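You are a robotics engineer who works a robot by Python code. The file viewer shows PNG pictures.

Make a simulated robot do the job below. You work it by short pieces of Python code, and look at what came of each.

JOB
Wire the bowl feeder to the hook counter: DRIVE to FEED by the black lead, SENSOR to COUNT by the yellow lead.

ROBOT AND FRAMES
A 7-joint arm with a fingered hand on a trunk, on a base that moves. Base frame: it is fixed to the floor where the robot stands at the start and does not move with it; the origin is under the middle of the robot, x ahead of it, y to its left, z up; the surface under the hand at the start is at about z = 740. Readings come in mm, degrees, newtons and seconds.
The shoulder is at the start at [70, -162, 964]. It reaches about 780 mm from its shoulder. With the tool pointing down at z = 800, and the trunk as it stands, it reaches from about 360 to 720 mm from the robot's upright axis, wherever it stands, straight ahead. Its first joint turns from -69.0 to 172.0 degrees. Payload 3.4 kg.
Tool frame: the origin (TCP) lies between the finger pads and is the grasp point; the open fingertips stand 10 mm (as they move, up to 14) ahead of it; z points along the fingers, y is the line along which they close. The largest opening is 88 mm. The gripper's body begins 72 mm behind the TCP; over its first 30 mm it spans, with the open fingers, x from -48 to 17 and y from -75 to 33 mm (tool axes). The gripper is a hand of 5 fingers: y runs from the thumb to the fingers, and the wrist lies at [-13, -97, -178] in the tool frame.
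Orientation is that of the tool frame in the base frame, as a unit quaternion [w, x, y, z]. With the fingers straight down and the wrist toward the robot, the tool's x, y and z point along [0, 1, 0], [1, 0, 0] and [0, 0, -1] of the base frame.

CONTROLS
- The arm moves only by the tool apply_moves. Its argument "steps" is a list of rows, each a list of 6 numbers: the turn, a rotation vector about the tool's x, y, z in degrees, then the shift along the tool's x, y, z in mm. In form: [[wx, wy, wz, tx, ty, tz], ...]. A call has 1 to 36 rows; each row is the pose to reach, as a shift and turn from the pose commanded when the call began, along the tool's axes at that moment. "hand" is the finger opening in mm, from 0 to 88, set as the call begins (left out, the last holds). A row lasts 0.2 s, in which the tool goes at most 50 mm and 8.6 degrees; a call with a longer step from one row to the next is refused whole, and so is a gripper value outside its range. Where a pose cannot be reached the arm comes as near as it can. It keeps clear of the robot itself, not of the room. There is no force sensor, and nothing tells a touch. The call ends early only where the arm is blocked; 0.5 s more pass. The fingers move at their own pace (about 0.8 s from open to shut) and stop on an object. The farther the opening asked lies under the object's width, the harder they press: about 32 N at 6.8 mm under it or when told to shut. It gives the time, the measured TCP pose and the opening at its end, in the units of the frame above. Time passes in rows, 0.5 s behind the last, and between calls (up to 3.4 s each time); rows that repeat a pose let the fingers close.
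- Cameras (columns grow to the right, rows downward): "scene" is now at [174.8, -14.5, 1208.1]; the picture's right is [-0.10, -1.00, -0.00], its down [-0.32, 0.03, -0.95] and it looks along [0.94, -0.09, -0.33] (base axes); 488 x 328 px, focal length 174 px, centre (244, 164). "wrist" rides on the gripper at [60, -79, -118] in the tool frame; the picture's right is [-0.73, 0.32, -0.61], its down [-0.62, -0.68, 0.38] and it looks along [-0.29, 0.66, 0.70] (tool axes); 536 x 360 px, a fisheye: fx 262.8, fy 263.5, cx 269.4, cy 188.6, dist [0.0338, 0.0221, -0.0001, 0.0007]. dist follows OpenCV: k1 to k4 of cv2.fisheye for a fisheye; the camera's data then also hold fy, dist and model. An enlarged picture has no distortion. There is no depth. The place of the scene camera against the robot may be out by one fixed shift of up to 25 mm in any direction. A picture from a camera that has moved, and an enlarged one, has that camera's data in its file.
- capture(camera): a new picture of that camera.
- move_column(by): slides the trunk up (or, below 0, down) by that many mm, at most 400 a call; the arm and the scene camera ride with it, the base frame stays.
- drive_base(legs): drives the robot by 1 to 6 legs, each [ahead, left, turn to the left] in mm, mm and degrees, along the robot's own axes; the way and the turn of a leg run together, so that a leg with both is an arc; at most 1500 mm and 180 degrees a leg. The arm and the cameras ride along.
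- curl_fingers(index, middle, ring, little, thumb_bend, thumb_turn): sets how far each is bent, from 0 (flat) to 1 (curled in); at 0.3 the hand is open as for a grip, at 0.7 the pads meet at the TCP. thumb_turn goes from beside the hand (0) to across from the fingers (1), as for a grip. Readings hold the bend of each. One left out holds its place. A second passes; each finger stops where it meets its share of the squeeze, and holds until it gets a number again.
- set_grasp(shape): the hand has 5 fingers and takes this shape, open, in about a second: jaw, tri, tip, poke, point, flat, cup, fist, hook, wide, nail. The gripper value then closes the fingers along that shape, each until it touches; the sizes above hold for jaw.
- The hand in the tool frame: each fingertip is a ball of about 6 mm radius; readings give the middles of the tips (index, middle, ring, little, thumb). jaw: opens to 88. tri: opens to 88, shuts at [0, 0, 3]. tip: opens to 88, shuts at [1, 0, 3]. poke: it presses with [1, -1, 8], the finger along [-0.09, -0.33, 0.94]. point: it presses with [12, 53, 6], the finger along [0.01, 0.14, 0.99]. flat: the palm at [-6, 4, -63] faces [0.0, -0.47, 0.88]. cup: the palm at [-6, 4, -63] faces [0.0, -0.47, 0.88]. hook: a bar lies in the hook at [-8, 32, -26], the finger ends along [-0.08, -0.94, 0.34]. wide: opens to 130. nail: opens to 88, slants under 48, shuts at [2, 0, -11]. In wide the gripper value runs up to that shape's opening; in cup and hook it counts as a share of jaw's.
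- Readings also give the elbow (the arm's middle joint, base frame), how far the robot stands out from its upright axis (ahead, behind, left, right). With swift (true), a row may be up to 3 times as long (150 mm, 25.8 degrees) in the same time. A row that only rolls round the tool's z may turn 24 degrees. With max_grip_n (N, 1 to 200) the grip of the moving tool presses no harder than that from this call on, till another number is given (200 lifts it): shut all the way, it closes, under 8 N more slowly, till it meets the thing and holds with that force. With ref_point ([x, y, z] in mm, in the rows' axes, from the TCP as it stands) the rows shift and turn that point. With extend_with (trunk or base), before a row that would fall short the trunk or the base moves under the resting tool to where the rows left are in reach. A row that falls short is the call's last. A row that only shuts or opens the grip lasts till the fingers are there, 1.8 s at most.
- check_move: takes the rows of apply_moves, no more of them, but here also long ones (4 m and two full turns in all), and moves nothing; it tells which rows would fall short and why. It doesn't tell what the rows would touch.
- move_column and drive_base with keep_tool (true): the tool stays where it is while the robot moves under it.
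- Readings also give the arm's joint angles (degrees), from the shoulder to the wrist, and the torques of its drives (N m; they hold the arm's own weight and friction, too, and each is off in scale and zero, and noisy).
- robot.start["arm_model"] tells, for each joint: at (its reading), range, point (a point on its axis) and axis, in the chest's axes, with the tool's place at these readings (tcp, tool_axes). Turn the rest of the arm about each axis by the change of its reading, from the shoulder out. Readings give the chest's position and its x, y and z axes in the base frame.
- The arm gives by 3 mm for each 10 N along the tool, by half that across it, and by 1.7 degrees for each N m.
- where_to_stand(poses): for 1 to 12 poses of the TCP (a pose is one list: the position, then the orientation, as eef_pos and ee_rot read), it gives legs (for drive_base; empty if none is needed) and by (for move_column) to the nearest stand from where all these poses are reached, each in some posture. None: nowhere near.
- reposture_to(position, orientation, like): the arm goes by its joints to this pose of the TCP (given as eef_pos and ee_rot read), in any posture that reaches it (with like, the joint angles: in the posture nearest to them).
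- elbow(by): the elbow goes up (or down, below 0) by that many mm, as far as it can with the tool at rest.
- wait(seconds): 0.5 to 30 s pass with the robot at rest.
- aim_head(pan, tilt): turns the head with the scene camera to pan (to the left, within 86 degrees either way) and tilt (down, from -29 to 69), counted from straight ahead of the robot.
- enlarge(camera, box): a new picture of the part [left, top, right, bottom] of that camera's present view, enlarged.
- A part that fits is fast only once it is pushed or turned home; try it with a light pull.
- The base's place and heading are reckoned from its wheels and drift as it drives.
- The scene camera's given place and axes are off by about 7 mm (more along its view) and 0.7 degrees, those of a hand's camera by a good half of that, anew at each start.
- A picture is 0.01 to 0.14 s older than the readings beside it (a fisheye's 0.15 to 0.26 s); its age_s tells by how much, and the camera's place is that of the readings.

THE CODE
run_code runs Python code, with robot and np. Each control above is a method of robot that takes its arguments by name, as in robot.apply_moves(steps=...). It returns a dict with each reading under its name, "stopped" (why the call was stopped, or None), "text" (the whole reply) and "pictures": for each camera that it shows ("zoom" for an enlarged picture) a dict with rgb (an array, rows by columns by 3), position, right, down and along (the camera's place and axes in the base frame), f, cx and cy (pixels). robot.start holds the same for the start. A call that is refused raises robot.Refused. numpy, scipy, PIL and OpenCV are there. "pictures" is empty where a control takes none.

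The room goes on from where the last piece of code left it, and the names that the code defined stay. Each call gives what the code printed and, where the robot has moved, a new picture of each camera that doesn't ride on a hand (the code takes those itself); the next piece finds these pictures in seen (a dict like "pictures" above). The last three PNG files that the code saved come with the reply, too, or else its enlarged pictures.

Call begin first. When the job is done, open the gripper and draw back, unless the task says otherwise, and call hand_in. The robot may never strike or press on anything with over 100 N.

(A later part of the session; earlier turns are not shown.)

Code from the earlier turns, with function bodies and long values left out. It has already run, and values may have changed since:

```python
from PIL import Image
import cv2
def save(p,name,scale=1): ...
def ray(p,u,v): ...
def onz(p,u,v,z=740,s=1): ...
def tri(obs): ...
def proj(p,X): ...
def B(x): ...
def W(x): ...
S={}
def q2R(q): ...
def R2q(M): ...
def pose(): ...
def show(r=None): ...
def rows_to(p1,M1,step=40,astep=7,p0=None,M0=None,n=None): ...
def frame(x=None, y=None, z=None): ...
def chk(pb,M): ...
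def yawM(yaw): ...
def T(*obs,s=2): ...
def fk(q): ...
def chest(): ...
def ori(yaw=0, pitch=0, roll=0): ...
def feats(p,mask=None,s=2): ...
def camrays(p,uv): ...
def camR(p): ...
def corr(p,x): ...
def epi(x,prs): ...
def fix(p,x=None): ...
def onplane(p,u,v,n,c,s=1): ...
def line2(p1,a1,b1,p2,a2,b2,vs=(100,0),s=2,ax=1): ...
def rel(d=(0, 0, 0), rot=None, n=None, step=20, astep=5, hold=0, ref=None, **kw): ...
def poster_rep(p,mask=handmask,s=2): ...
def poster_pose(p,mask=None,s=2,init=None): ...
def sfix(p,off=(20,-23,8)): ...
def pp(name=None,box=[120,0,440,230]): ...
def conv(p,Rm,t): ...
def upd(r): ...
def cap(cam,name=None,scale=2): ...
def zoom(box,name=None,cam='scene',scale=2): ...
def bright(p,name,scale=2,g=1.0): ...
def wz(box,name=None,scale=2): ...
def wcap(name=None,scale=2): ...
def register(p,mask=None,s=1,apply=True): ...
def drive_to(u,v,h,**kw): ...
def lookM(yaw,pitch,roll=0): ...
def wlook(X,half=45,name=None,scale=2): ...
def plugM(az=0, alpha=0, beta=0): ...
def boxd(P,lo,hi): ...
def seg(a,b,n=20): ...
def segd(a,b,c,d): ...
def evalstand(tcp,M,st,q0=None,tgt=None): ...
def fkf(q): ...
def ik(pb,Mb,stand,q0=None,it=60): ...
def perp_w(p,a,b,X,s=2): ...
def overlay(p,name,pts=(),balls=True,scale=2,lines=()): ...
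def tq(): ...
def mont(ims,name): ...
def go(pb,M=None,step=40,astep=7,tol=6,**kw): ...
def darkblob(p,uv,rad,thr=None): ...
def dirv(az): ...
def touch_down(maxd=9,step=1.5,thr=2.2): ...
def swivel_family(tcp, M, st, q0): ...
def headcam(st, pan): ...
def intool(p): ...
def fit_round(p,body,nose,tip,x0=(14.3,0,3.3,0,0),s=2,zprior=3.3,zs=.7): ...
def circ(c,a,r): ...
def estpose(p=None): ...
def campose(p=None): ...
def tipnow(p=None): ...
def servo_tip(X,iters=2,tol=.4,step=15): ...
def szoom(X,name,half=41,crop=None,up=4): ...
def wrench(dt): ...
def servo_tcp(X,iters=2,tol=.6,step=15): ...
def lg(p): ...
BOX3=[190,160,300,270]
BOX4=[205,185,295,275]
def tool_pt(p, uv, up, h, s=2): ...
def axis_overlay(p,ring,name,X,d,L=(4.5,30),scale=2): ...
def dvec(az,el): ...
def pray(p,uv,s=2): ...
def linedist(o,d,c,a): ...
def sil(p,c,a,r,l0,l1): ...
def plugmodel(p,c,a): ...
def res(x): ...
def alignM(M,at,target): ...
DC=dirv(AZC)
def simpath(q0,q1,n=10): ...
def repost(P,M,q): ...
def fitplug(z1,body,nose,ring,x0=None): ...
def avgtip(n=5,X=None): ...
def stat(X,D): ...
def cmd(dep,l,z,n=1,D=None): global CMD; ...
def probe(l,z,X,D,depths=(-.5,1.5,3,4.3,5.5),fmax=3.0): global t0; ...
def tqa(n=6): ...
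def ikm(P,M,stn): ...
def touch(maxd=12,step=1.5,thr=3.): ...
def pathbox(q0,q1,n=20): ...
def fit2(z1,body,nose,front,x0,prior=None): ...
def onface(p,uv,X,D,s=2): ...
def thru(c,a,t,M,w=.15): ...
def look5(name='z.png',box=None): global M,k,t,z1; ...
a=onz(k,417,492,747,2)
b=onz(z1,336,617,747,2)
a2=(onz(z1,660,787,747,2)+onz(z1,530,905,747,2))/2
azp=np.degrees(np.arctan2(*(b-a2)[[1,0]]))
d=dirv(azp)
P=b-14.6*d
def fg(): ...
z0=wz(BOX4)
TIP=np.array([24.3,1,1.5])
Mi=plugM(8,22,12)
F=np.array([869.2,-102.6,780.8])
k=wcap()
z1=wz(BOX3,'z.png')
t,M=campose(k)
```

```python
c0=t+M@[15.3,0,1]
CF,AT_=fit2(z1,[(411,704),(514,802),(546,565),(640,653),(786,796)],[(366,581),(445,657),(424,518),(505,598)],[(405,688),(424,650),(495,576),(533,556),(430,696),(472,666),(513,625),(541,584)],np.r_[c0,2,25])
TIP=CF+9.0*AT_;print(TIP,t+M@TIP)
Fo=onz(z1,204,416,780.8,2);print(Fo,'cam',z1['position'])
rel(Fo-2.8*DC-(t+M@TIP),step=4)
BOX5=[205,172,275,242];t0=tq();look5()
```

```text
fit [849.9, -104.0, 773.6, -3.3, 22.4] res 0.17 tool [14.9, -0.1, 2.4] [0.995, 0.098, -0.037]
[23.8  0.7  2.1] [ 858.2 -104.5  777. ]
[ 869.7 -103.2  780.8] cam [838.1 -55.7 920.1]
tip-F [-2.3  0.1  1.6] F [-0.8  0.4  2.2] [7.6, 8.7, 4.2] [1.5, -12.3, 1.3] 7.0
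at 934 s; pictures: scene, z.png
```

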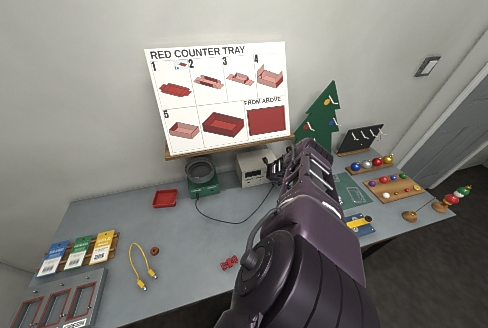

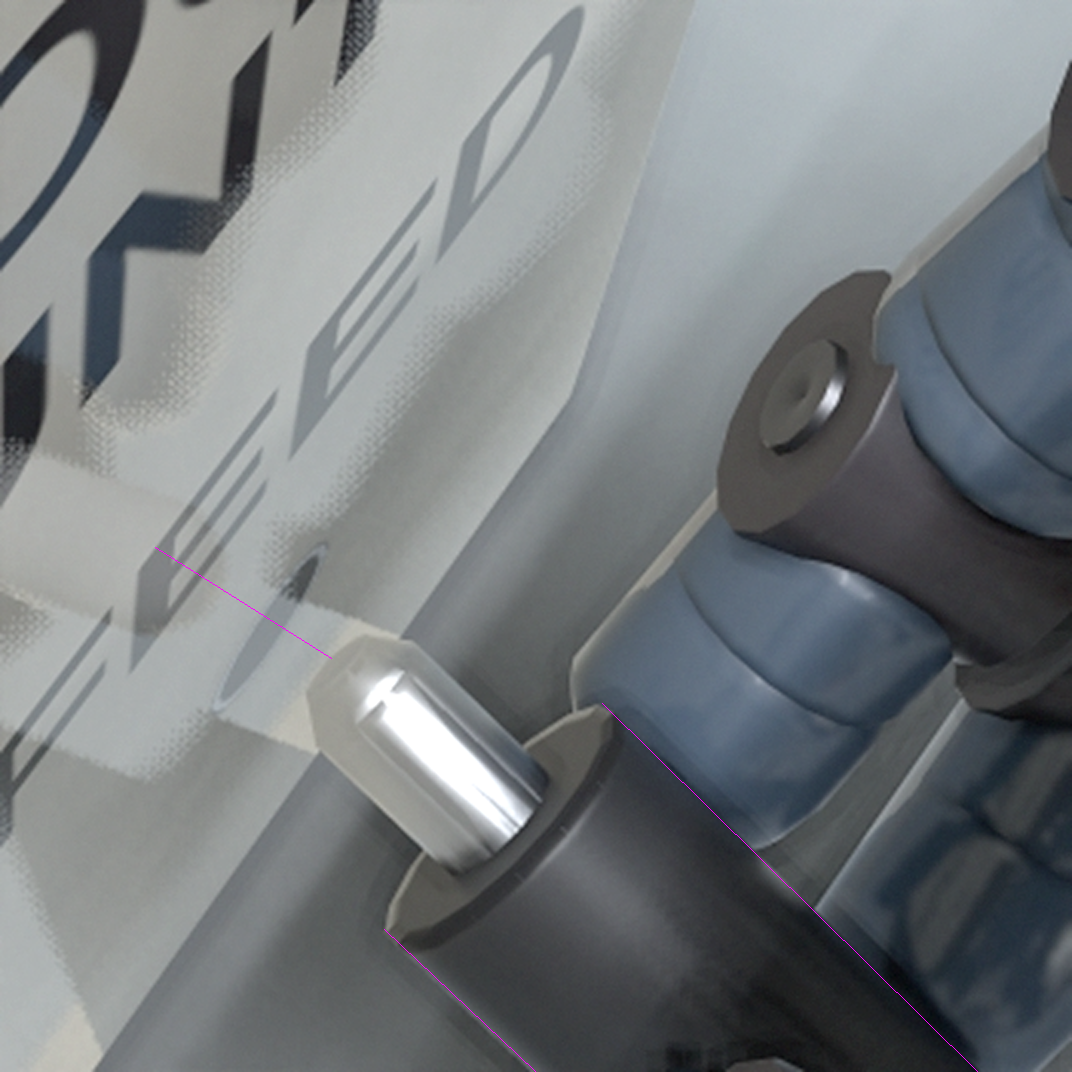

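```python
def nosepts(c,a):
    return np.array(list(circ(c,a,2.7))+list(circ(c+7.7*a,a,2.7))+list(circ(c+9.0*a,a,1.6)))
def hull(p,X,s=2):
    uv=np.array([(proj(p,x)+.5)*s-.5 for x in X],np.float32);return cv2.convexHull(uv).reshape(-1,2)
def enh(p,box,s=2,up=2):
    a=cv2.resize(p['rgb'],None,fx=s*up,fy=s*up,interpolation=cv2.INTER_CUBIC).astype(float)
    a=a[box[1]*up:box[3]*up,box[0]*up:box[2]*up];lo,hi=np.percentile(a,[8,85])
    return np.clip((a-lo)/(hi-lo)*220+15,0,255).astype(np.uint8)
def mirrorcheck(p,sock_uv,c,a,D,box,dzs=(-2,0,2),name='m.png',pts=nosepts):
    im=enh(p,box);im0=im.copy();tipz=(c+9*a)[2]
    dr=lambda H,col:cv2.polylines(im,[np.round((H-box[:2])*2).astype(np.int32)],True,col,1)
    dr(hull(p,pts(c,a)),(255,0,255))
    for dz,col in zip(dzs,[(255,0,0),(0,200,0),(0,0,255)]):
        X=onz(p,*sock_uv,tipz-dz,2);Pn=pts(c,a);Pm=Pn-2*np.outer((Pn-X)@D,D);dr(hull(p,Pm),col)
        e=c+9*a-X;print('tip above socket by',dz,'-> gap',round(-e@D,1),'left',round(e@np.cross([0,0,1],D),1))
    Image.fromarray(np.vstack([im0,im])).save(name)
mirrorcheck(z1,(271,627),t+M@CF,M@AT_,DC,[0,440,520,800])
```

```text
tip above socket by -2 -> gap 2.2 left -0.9
tip above socket by 0 -> gap 2.5 left -0.2
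tip above socket by 2 -> gap 2.8 left 0.5
at 934 s; pictures: m.png
```

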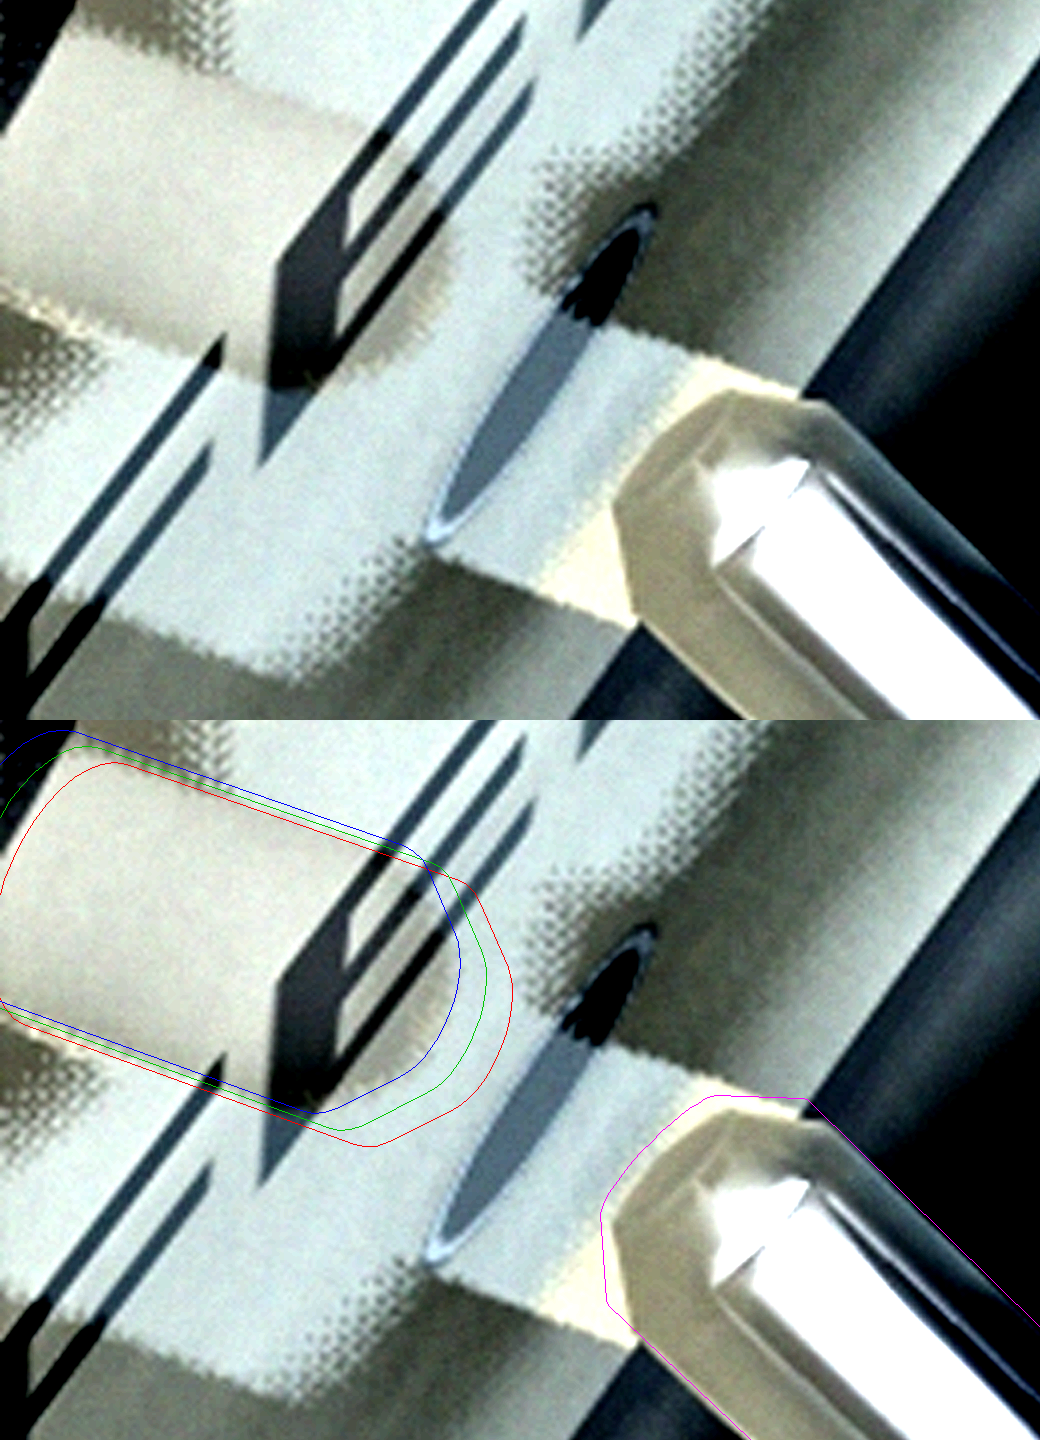

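```python
TIP=CF+8.6*AT_
def nosepts(c,a):
    return np.array(list(circ(c,a,2.7))+list(circ(c+7.2*a,a,2.7))+list(circ(c+8.6*a,a,1.6)))
rel(2.6*DC+[0,-.2,-1.1],n=1);look5()
mirrorcheck(z1,(325,655),t+M@CF,M@AT_,DC,[0,440,520,800])
```

```text
tip-F [ 0.   1.7 -1. ] F [ 0.6 -0.2  0.6] [7.6, 8.7, 4.2] [1.5, -12.3, 1.3] 7.0
tip above socket by -2 -> gap -0.0 left -0.7
tip above socket by 0 -> gap 0.2 left -0.0
tip above socket by 2 -> gap 0.5 left 0.7
at 936 s; pictures: scene, z.png, m.png
```

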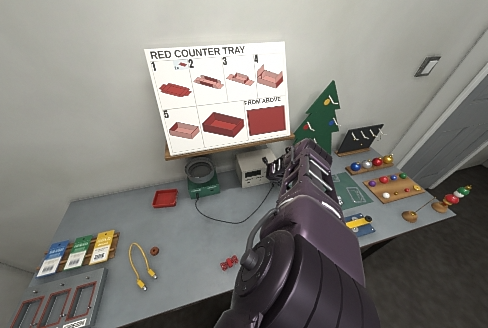

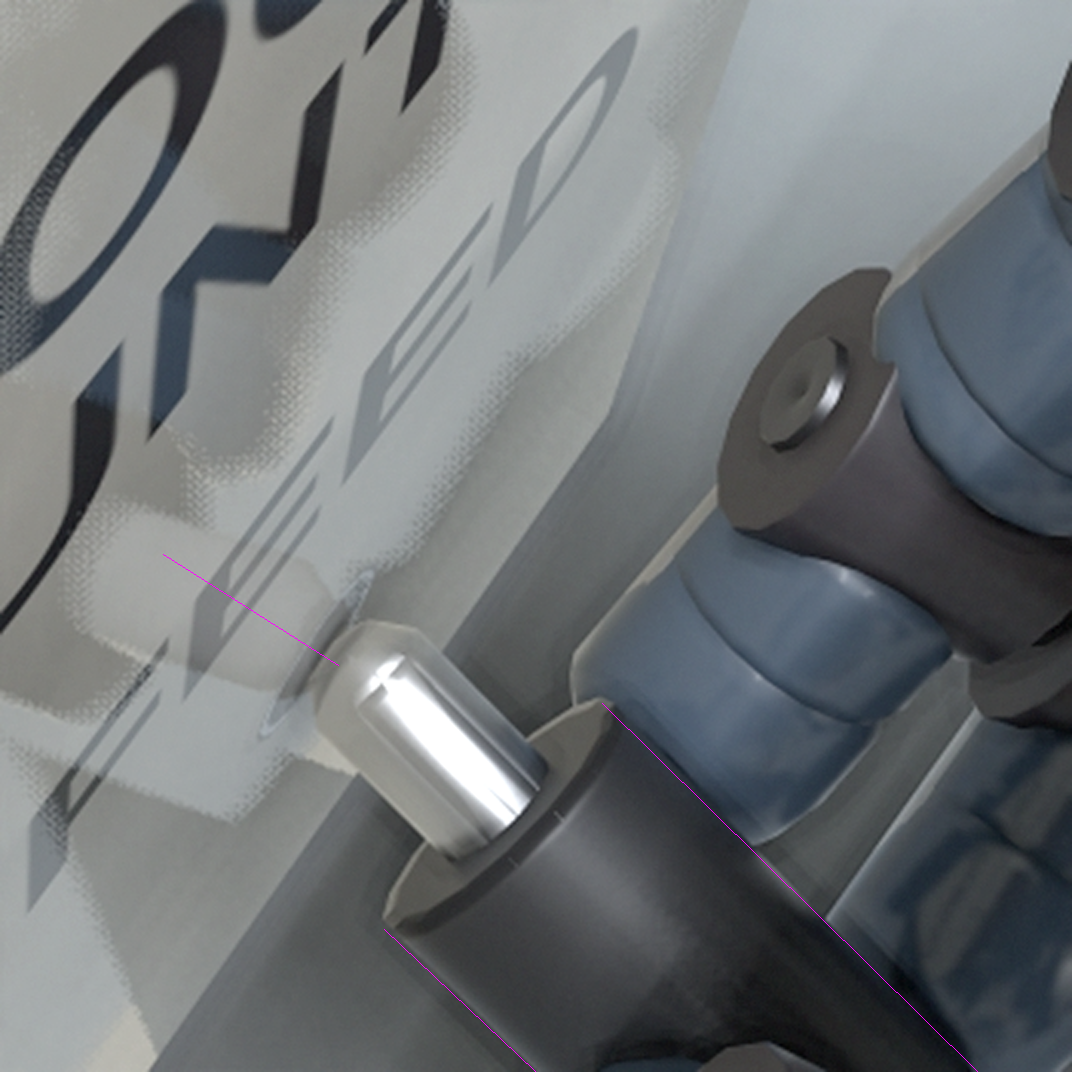

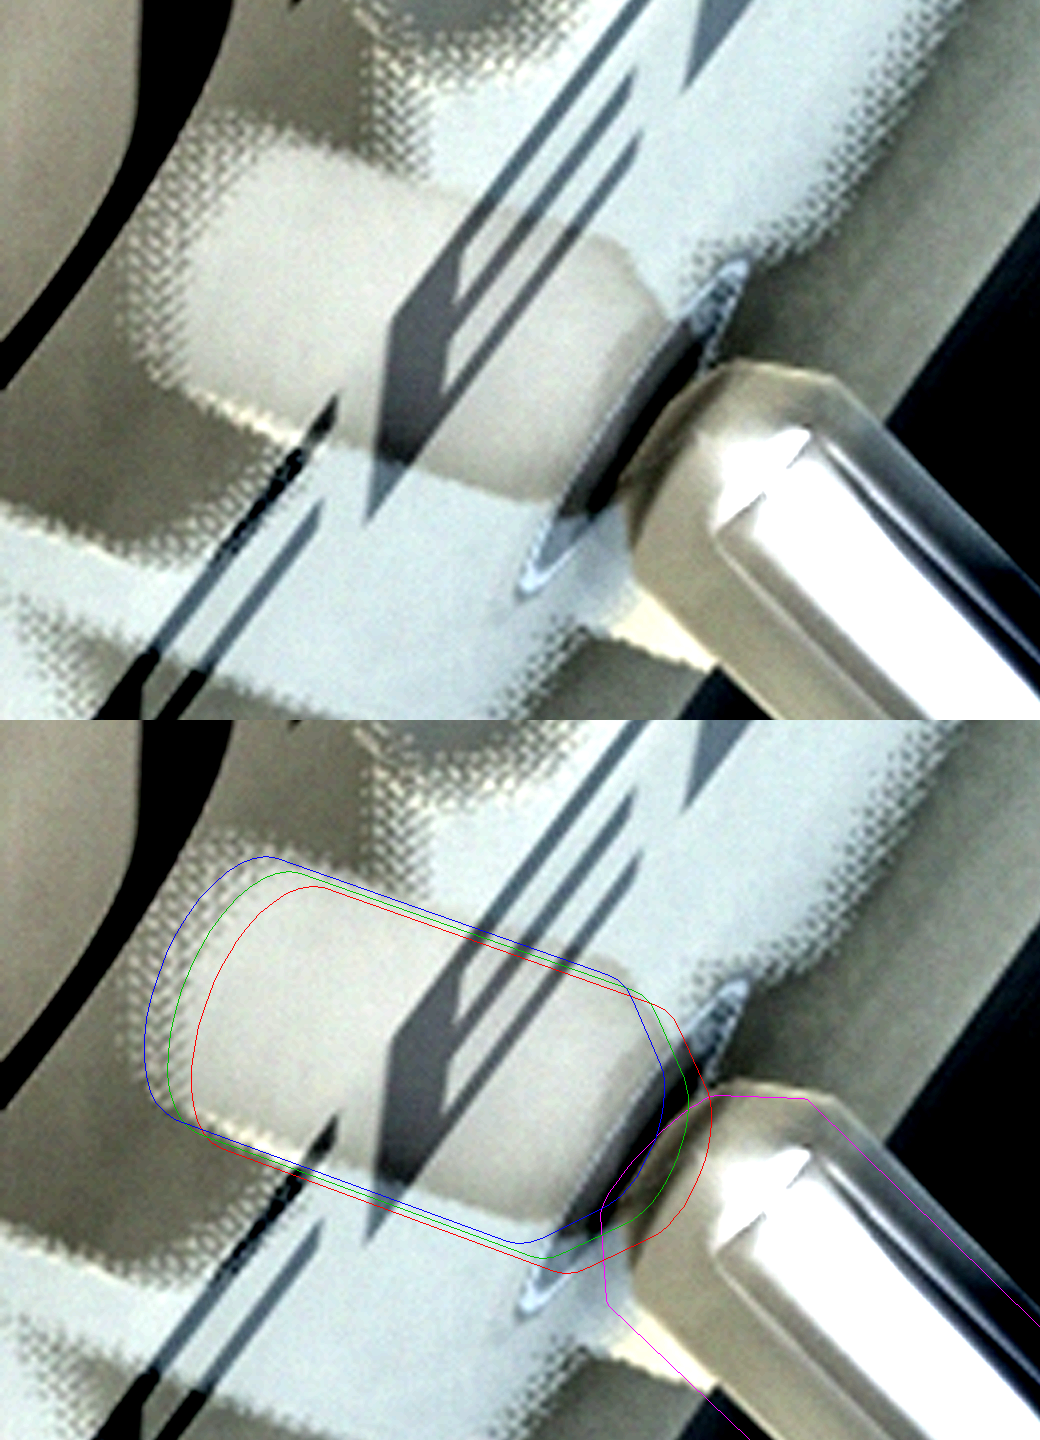

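```python
rel(1.7*DC+[0,.45,-.4],n=1);look5()
Image.fromarray(enh(z1,[150,500,670,900])).save('m.png')
```

```text
tip-F [0.3 1.3 0. ] F [-1.1  0.9  3.4] [7.6, 8.7, 4.2] [1.5, -12.3, 1.3] 7.1
at 937 s; pictures: scene, z.png, m.png
```

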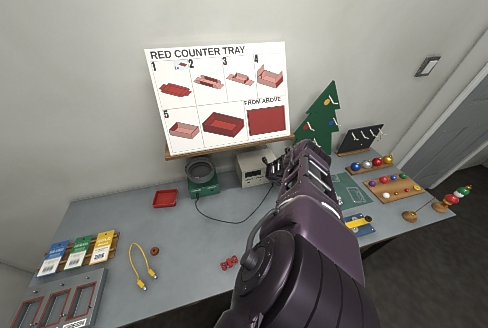

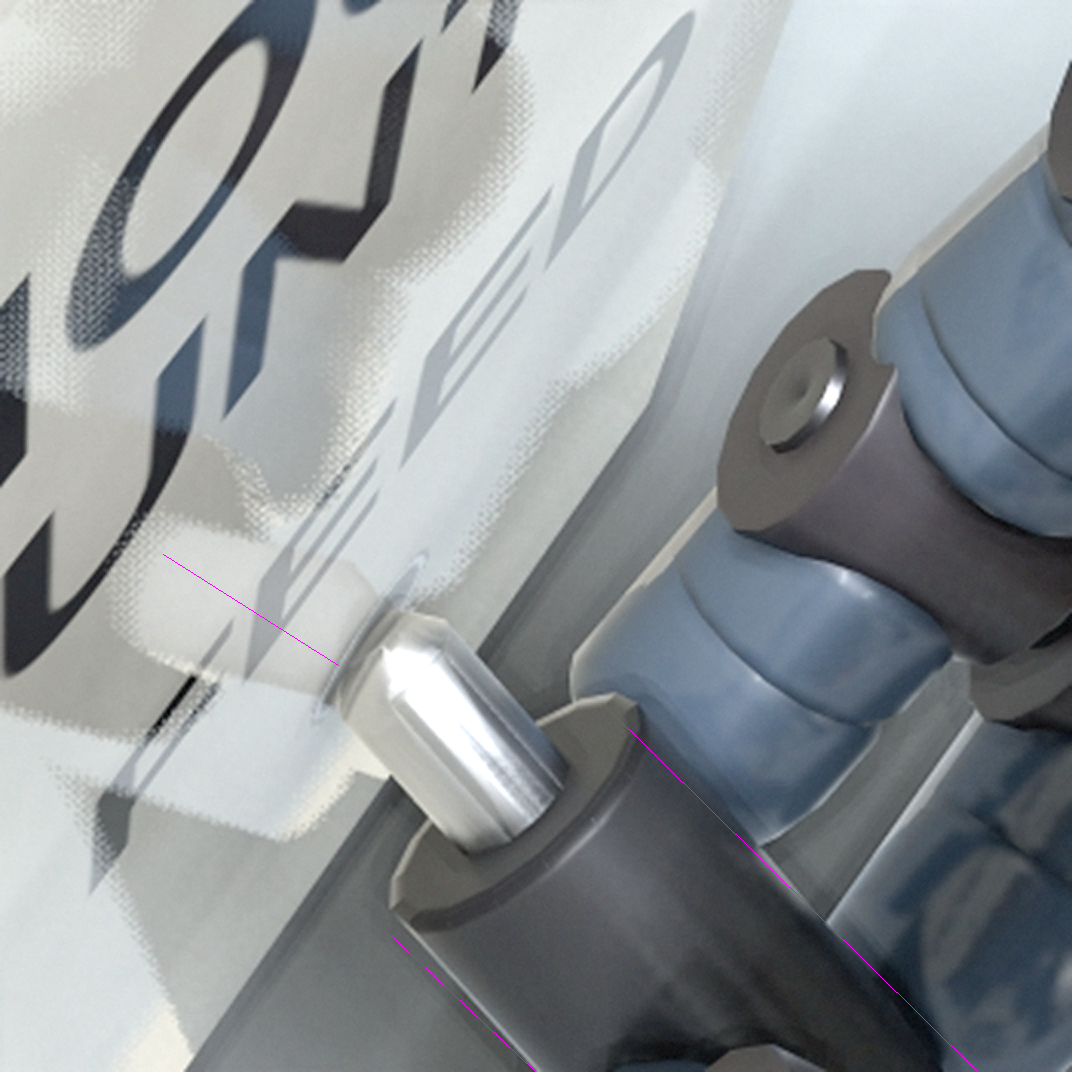

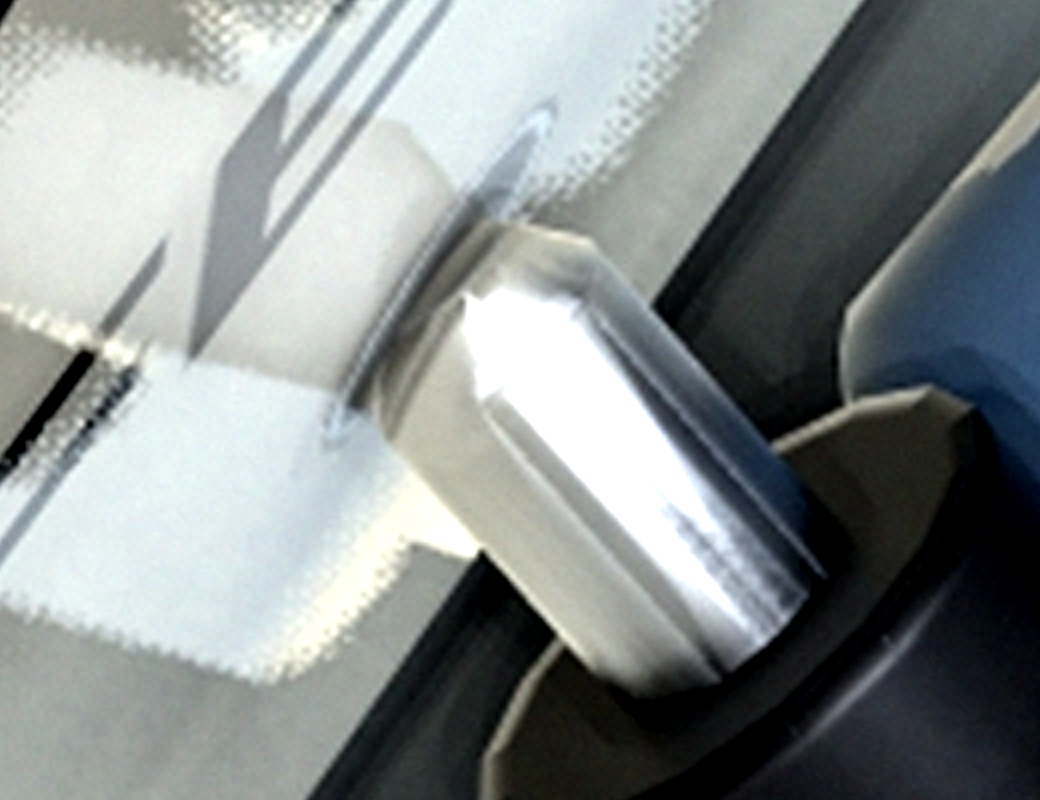

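```python
c0=t+M@CF
CF,AT_=fit2(z1,[(396,910),(538,1064),(637,704),(760,843),(940,1040)],[(344,720),(463,845),(445,620),(565,770)],[(390,885),(410,850),(545,718),(600,697),(430,928),(522,888),(593,823),(638,748)],np.r_[c0+[0,0,1],-3,30])
TIP=CF+8.6*AT_;print(TIP,t+M@TIP-F)
def swing(dal,dyaw=0,adv=0,dv=0,dz=0,D=None):
    D=DC if D is None else D;L=np.cross([0,0,1],D);p,M_=pose()
    rel(adv*D+dv*L+[0,0,dz],rot=L*dal+np.array([0,0,dyaw]),ref=p+M_@TIP,astep=2.5)
swing(10,2,adv=-.3);look5()
```

```text
fit [860.9, -100.6, 780.8, -4.0, 30.7] res 0.38 tool [15.5, -1.2, -0.7] [0.982, 0.07, -0.177]
[24.  -0.6 -2.2] [-0.9  1.5  4.4]
tip-F [1.4 1.  3.3] F [-2.6  1.3  4.2] [7.6, 8.7, 4.2] [-0.5, -11.7, 2.5] 7.0
at 939 s; pictures: scene, z.png
```

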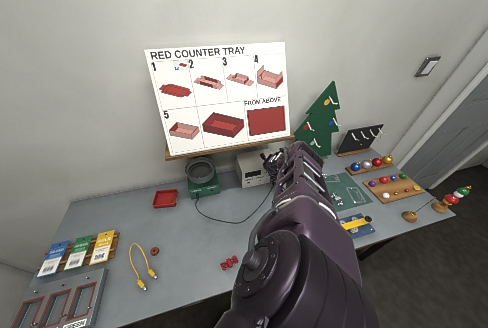

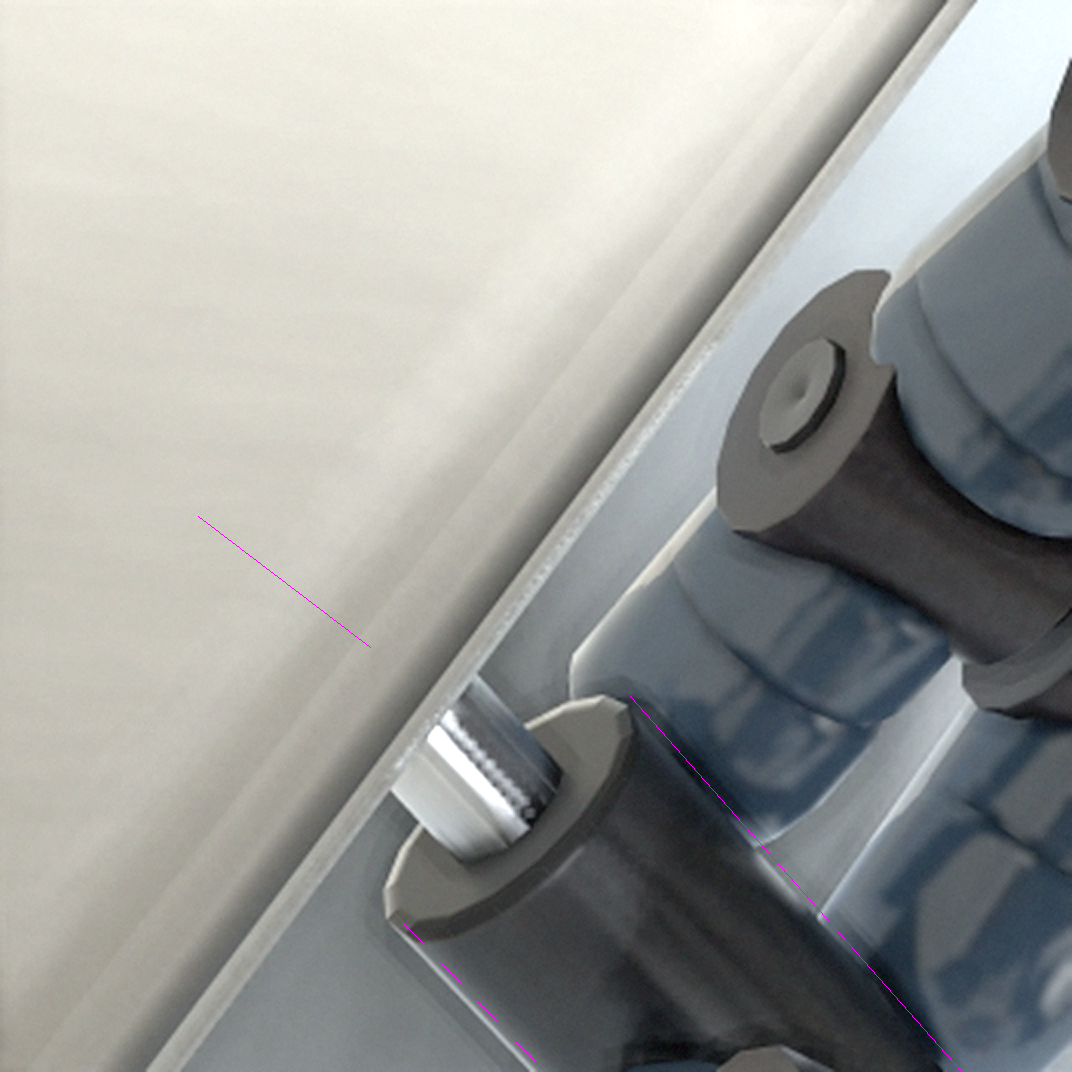

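```python
e=onz(z1,425,735,863,2);print('face u at top',e,'tip',t+M@TIP,'cam',z1['position'])
swing(10,1,adv=.8,dz=.5);look5();print(pose()[1][:,0].round(3).tolist(),M@AT_)
s1=szoom(F-12*DC,'s.png',half=20,up=2)
```

```text
face u at top [871.3 -73.6 863. ] tip [ 870.6 -101.6  784.1] cam [874.7 -52.9 924.1]
tip-F [1.4 0.4 3.2] F [-1.4  0.8  4.6] [7.6, 3.3, 4.6] [-0.1, -4.2, 3.0] 0.0
[0.995, 0.097, 0.026] [ 1.  -0.   0.2]
at 946 s; pictures: scene, z.png, s.png
```

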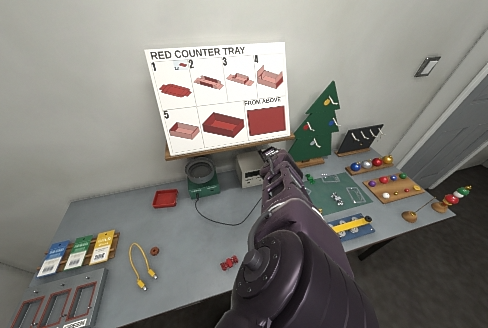

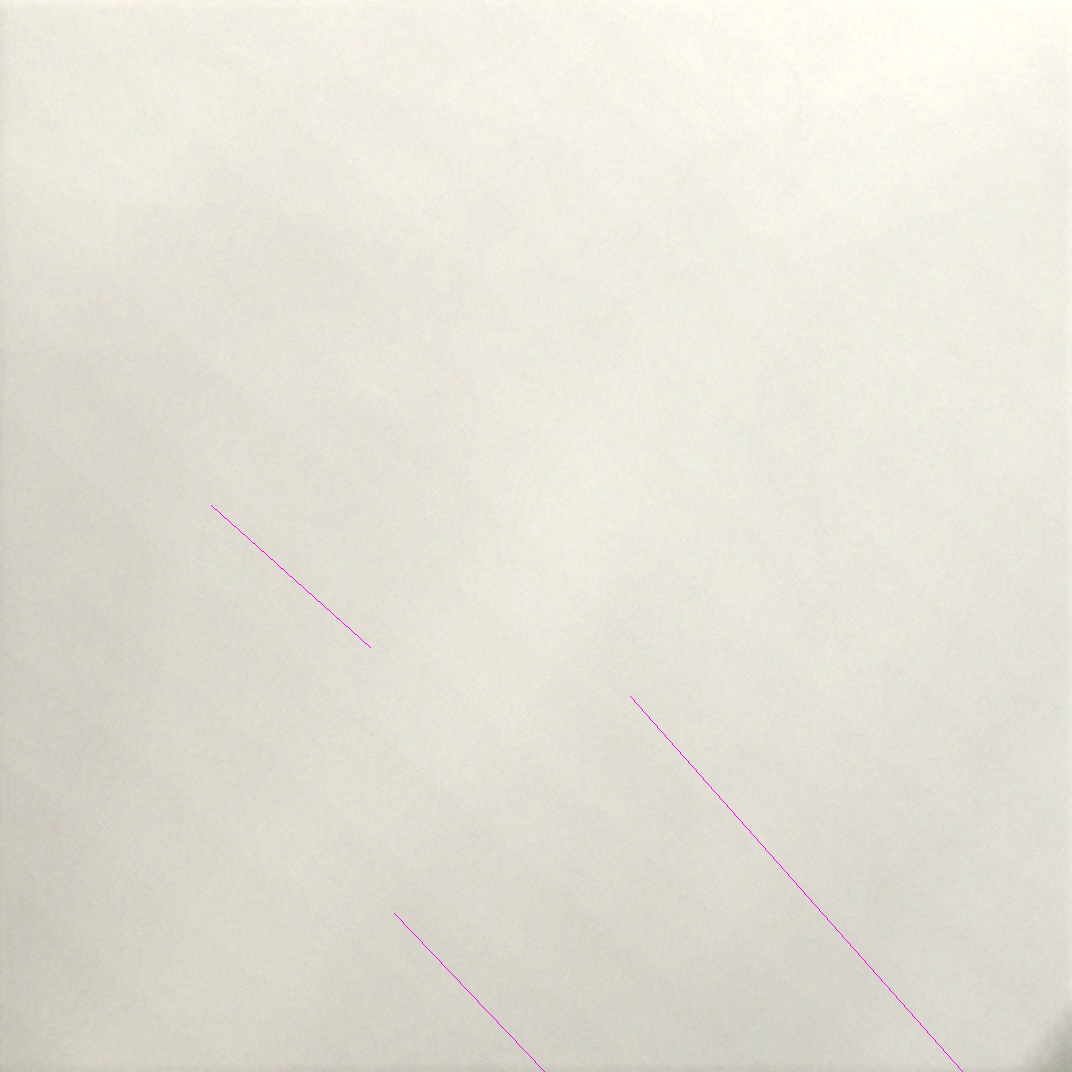

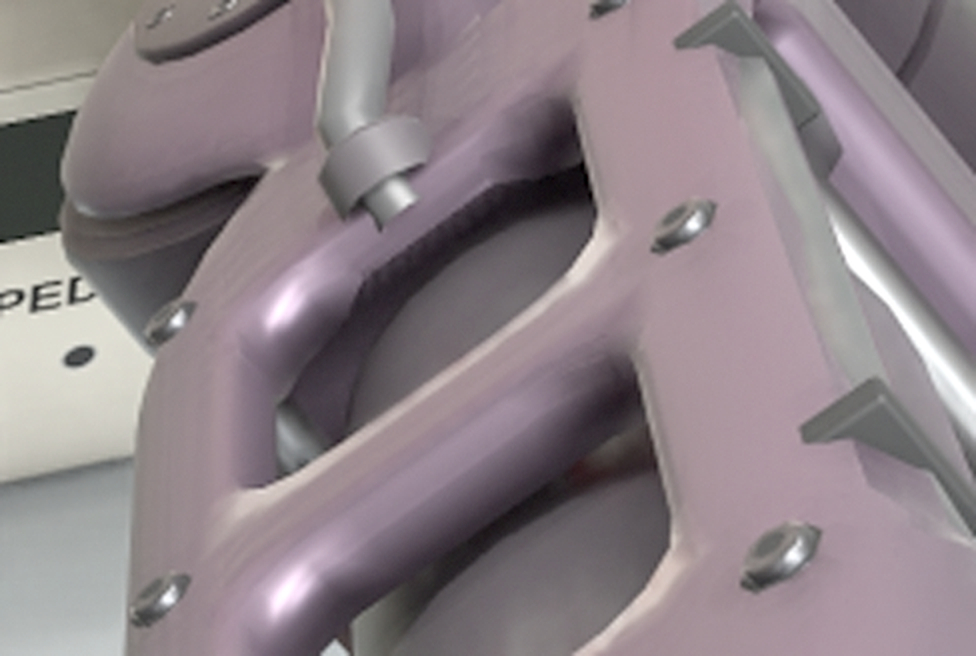

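```python
rel((0,0,0),n=1,hold=2,hand=22)
rel((-8,0,25),step=10)
go((790,-95,815),plugM(20,15,8));show()
k=wcap('k1.png')
```

```text
t 951.9 tcp(bench) [786.6 -93.9 816.2] x [0.92 0.3  0.26] y [ 0.34 -0.93 -0.14] z [ 0.2   0.21 -0.96] w 20.5 stopped None
  joints [30.3, 90.0, -94.7, 82.3, 42.1, -35.4, 160.5] elbow [ 583.3  -81.9 1228.7] robot [190.3 188.6] 45.79 chest z 1253.4999999999998
at 952 s; pictures: scene, k1.png
```

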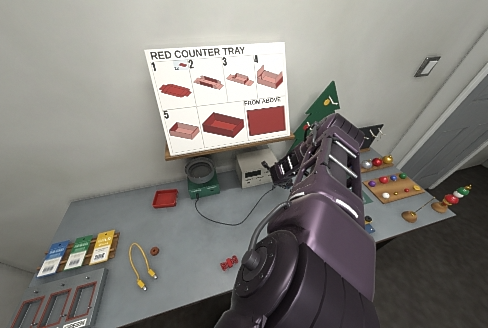

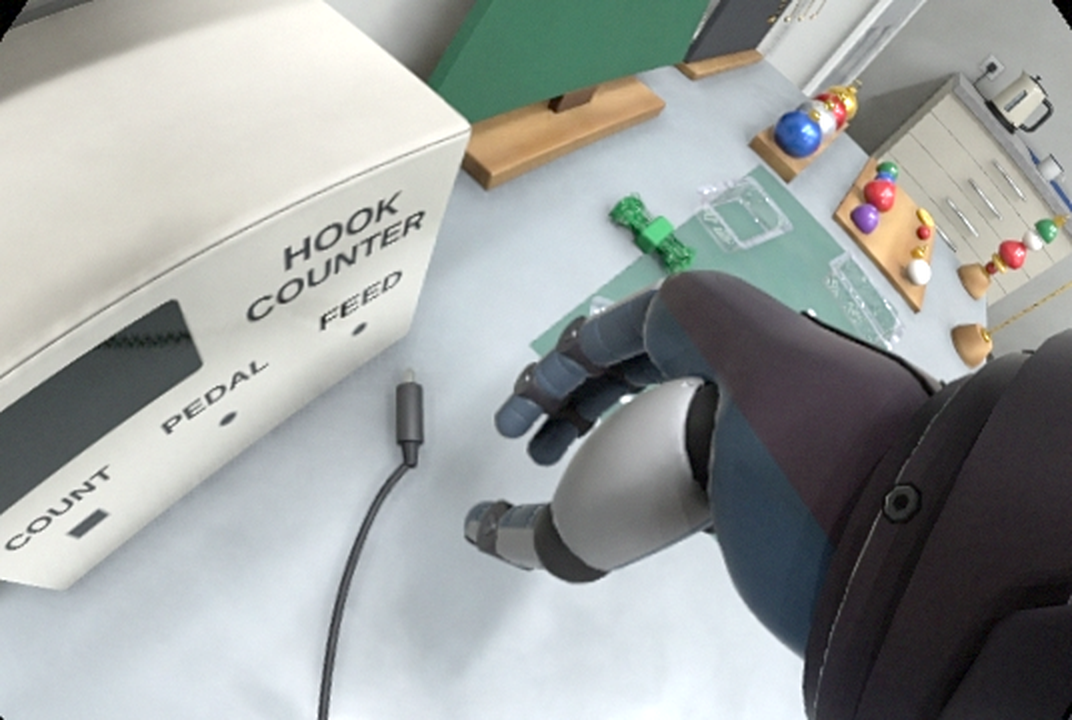

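```python
a=onz(k,410,441,747,2);b=onz(k,409,385,747,2);azp=np.degrees(np.arctan2(*(b-a)[[1,0]]));print(a,b,azp)
c=(a+b)/2;d=dirv(azp);n_=dirv(azp+90)
upd(robot.move_column(by=1165-S['chest position'][2],keep_tool=True))
upd(robot.set_grasp(shape='tip'))
Mg=plugM(16,22,6);P=c+18.5*n_+1*d;P[2]=775;print(P)
go(P-[20,0,-15],Mg,hand=0,max_grip_n=4);go(P-[4,0,-2],Mg);servo_tcp(P,iters=1);rel((0,0,-5),n=1);t0=tq()
for i in range(3):
    rel((0,0,-min(6.5,pose()[0][2]-751.5)),n=1);Fw=wrench(tq()-t0);print(pose()[0].round(1),Fw.round(1))
    if np.linalg.norm(Fw)>5: break
if pose()[0][2]<754:
    rel(-14*dirv(50),step=4);rel(-20*dirv(35),step=4);rel(-20*dirv(22),step=4)
    rel((3,3,45),step=12)
    go((770,-115,830),plugM(40,10,3));print(S['joint angles'])
    upd(robot.move_column(by=-35,keep_tool=True))
    go((775,-115,820),plugM(105,0,0));print(S['joint angles'])
    upd(robot.set_grasp(shape='tri'))
    go((795,-120,790),plugM(115,0,0),hand=23,max_grip_n=7)
k=wcap('k1.png');show()
```

```text
[ 827.4 -101.   747. ] [ 847.6 -117.5  747. ] -39.22299864938524
[850.  -95.5 775. ]
tcp [851.3 -95.7 775.6] err [ 1.3 -0.2  0.6] q [37.0, 91.3, -91.0, 77.3, 47.1, -39.3, 154.9]
[850.7 -95.7 761.9] [ 2.  -0.4 -2.9]
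[851.1 -96.6 756.4] [ 2.7 -0.9 -3.6]
[851.  -95.5 750.5] [ 3.1 -0.6 -3.5]
[29.7, 109.1, -90.8, 99.5, 35.8, -33.5, 142.6]
[49.8, 114.6, -106.0, 88.0, -3.0, 7.8, 111.4]
t 978.0 tcp(bench) [ 796.1 -121.7  790.8] x [-0.43  0.9  -0.01] y [ 0.9   0.43 -0.  ] z [ 0.   -0.01 -1.  ] w 22.7 stopped None
  joints [66.1, 107.8, -119.3, 72.9, -3.1, 19.8, 100.5] elbow [ 520.1 -133.6 1147.6] robot [190.4 188.7] 45.79 chest z 1130.6999999999998
at 978 s; pictures: scene, k1.png
```

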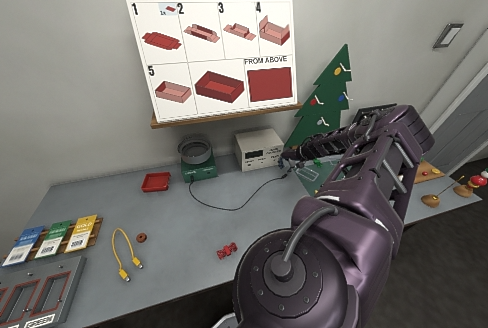

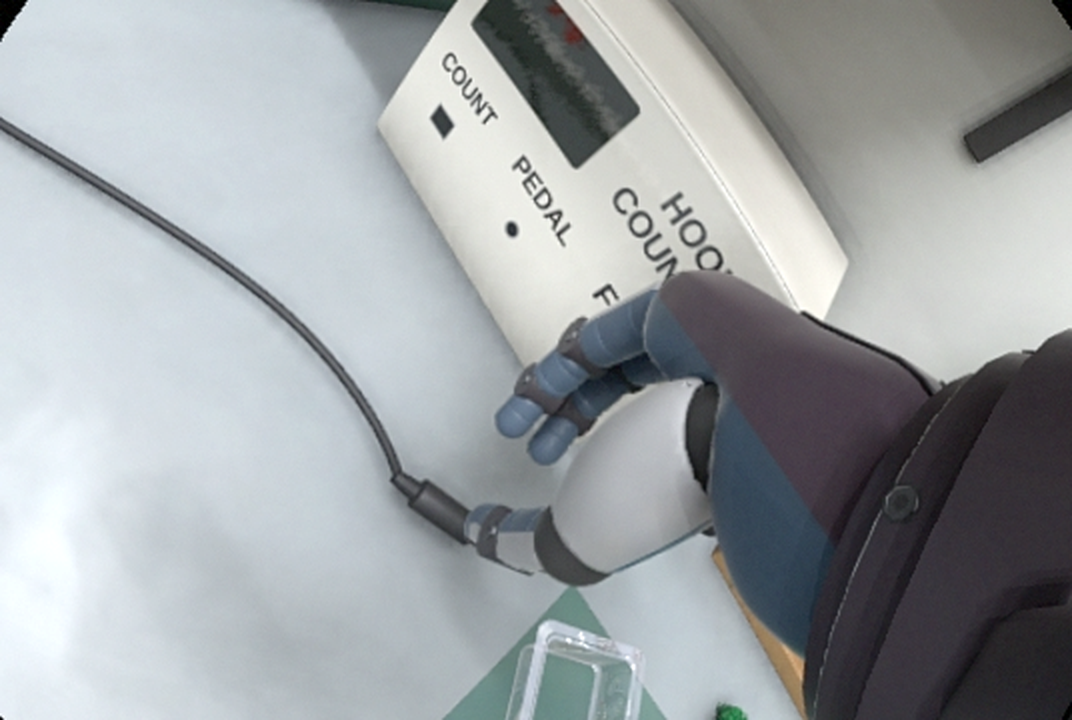

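```python
a=onz(k,419,493,747,2);b=onz(k,468,529,747,2);azp=np.degrees(np.arctan2(*(b-a)[[1,0]]));print(a,b,azp)
go((800,-165,800),plugM(105,0,-15))
w=wlook(F,half=30,name='w.png');print(w['position'])
P=a+13.5*dirv(azp);P[2]=757
go(P+[0,0,30],plugM(azp+178,0,0));servo_tcp(P+[0,0,15]);k=wcap();overlay(k,'k1.png',[a,b])
```

```text
[ 788.5 -112.5  747. ] [ 797.9 -133.4  747. ] -65.77310471709171
[ 680.4 -132.8  898.4]
tcp [ 792.7 -123.9  773. ] err [-1.4  0.9  1. ] q [71.3, 106.5, -126.5, 71.5, 4.3, 18.0, 95.6]
at 982 s; pictures: scene, w.png, k1.png
```

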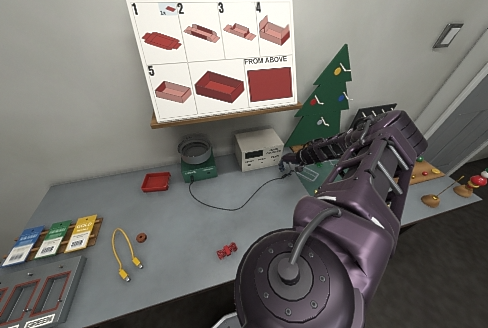

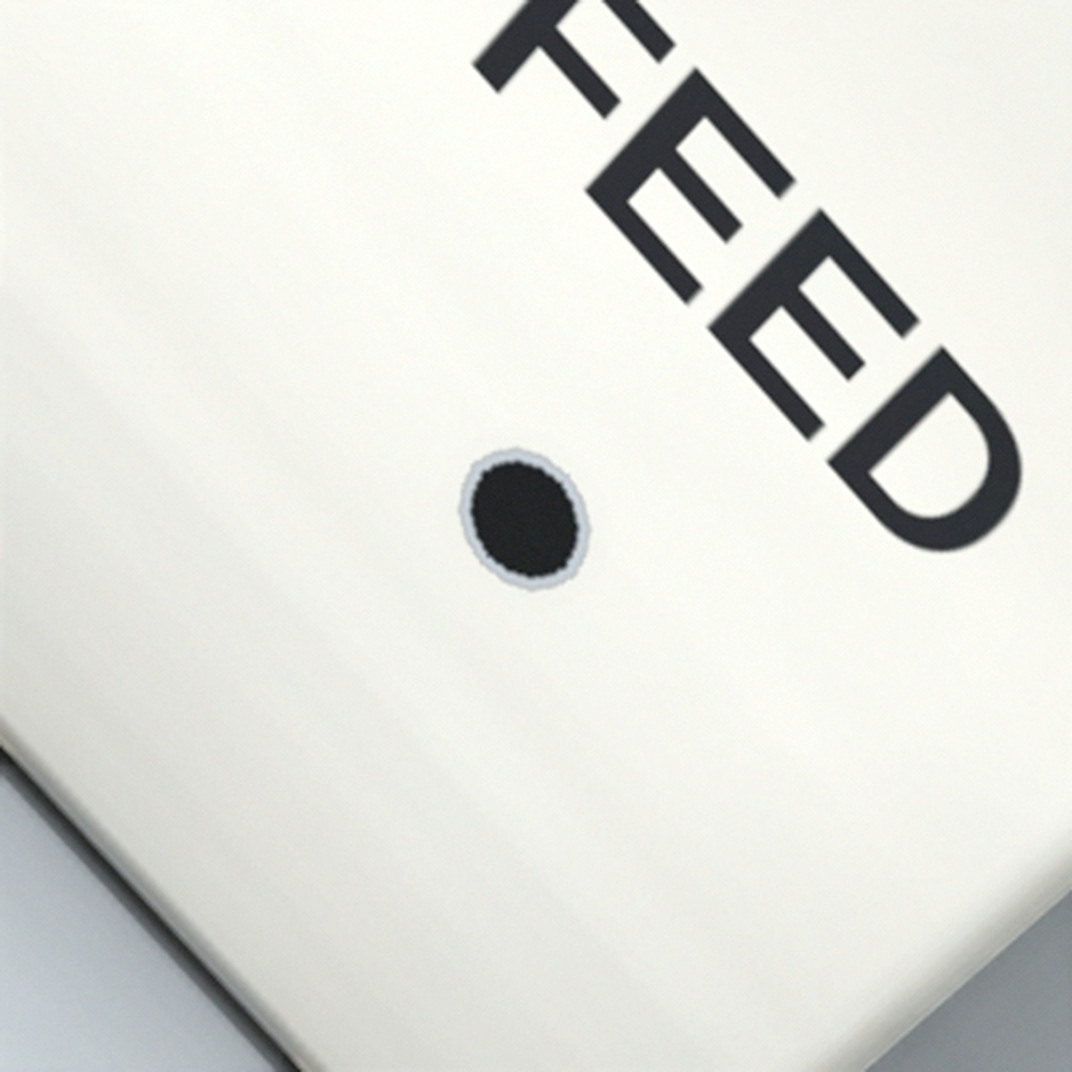

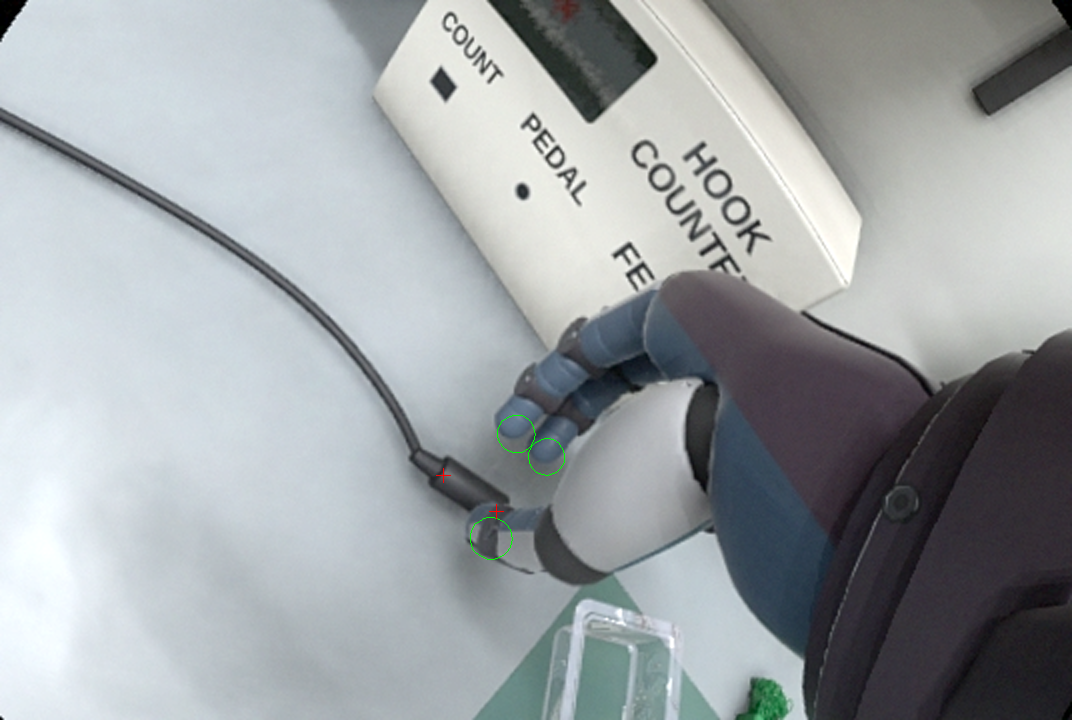

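```python
print('socket on face',onface(w,(525,519),np.array([869.6,-102.8,781]),DC),'bottom edge',onz(w,150,910,741,2))
a=onz(k,439,472,747,2);P=a+13.5*dirv(azp);P[2]=757;print(P)
servo_tcp(P,step=6);print(touch(step=1.4,thr=4))
rel((0,0,0),n=1,hold=5,hand=0,max_grip_n=7);fg()
rel((0,0,10),step=3);fg()
go((760,-70,763),plugM(125,0,1),step=10,astep=4)
go((715,10,763),plugM(145,0,1),step=12,astep=4)
go((752,25,760),plugM(155,0,1),step=10,astep=4);fg()
rel((0,0,-9),step=3)
rel((0,0,0),n=1,hold=3,hand=22)
rel((-5,0,55),step=10)
go((735,15,820),plugM(110,0,2));print(S['joint angles'])
go((735,15,820),plugM(70,0,2));print(S['joint angles'])
upd(robot.move_column(by=1253-S['chest position'][2],keep_tool=True));print(S['joint angles'])
go((735,15,815),plugM(10,0,2));print(S['joint angles'])
go((749,30,787),plugM(-21,1.5,1),hand=22)
servo_tcp(np.array([749,29,768.]),iters=1);k=wcap();z1=wz(BOX3,'z.png')
```

```text
socket on face [869.5 -99.9 780.6] bottom edge [871.6 -99.6 741. ]
[ 793.4 -123.3  757. ]
tcp [ 792.5 -123.2  756.5] err [-0.9  0.1 -0.5] q [78.3, 105.1, -134.2, 69.6, 7.8, 17.7, 91.8]
[(755.1, 3.8), (755.2, 1.8), (753.3, 2.8), (752.7, 3.1), (750.8, 6.0)]
True
[8.4, 9.5, 4.2] [-7.7, 9.7, 4.1] [-0.2, -10.9, 3.0] 6.2 [82.0, 104.5, -138.4, 68.3, 9.5, 18.1, 90.0]
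[8.4, 9.5, 4.2] [-7.3, 9.7, 3.2] [-0.2, -10.9, 3.0] 6.3 [76.5, 105.3, -132.5, 69.9, 7.4, 17.9, 92.3]
[7.3, 8.4, 2.3] [-7.0, 9.0, 3.4] [-0.2, -10.9, 3.0] 6.9 [60.0, 100.5, -110.8, 86.1, -13.7, 25.3, 84.1]
[16.6, 115.4, -77.9, 114.9, -11.5, -15.6, 128.9]
[0.9, 113.9, -59.2, 121.9, 26.2, -43.7, 135.0]
[-4.0, 90.7, -57.3, 105.1, 14.9, -47.6, 134.4]
[6.1, 77.4, -46.6, 93.0, 50.2, -80.6, 150.3]
tcp [749.7  30.3 769. ] err [0.7 1.3 1. ] q [41.8, 64.9, -87.5, 65.0, 74.1, -78.1, 165.5]
at 1011 s; pictures: scene, z.png
```

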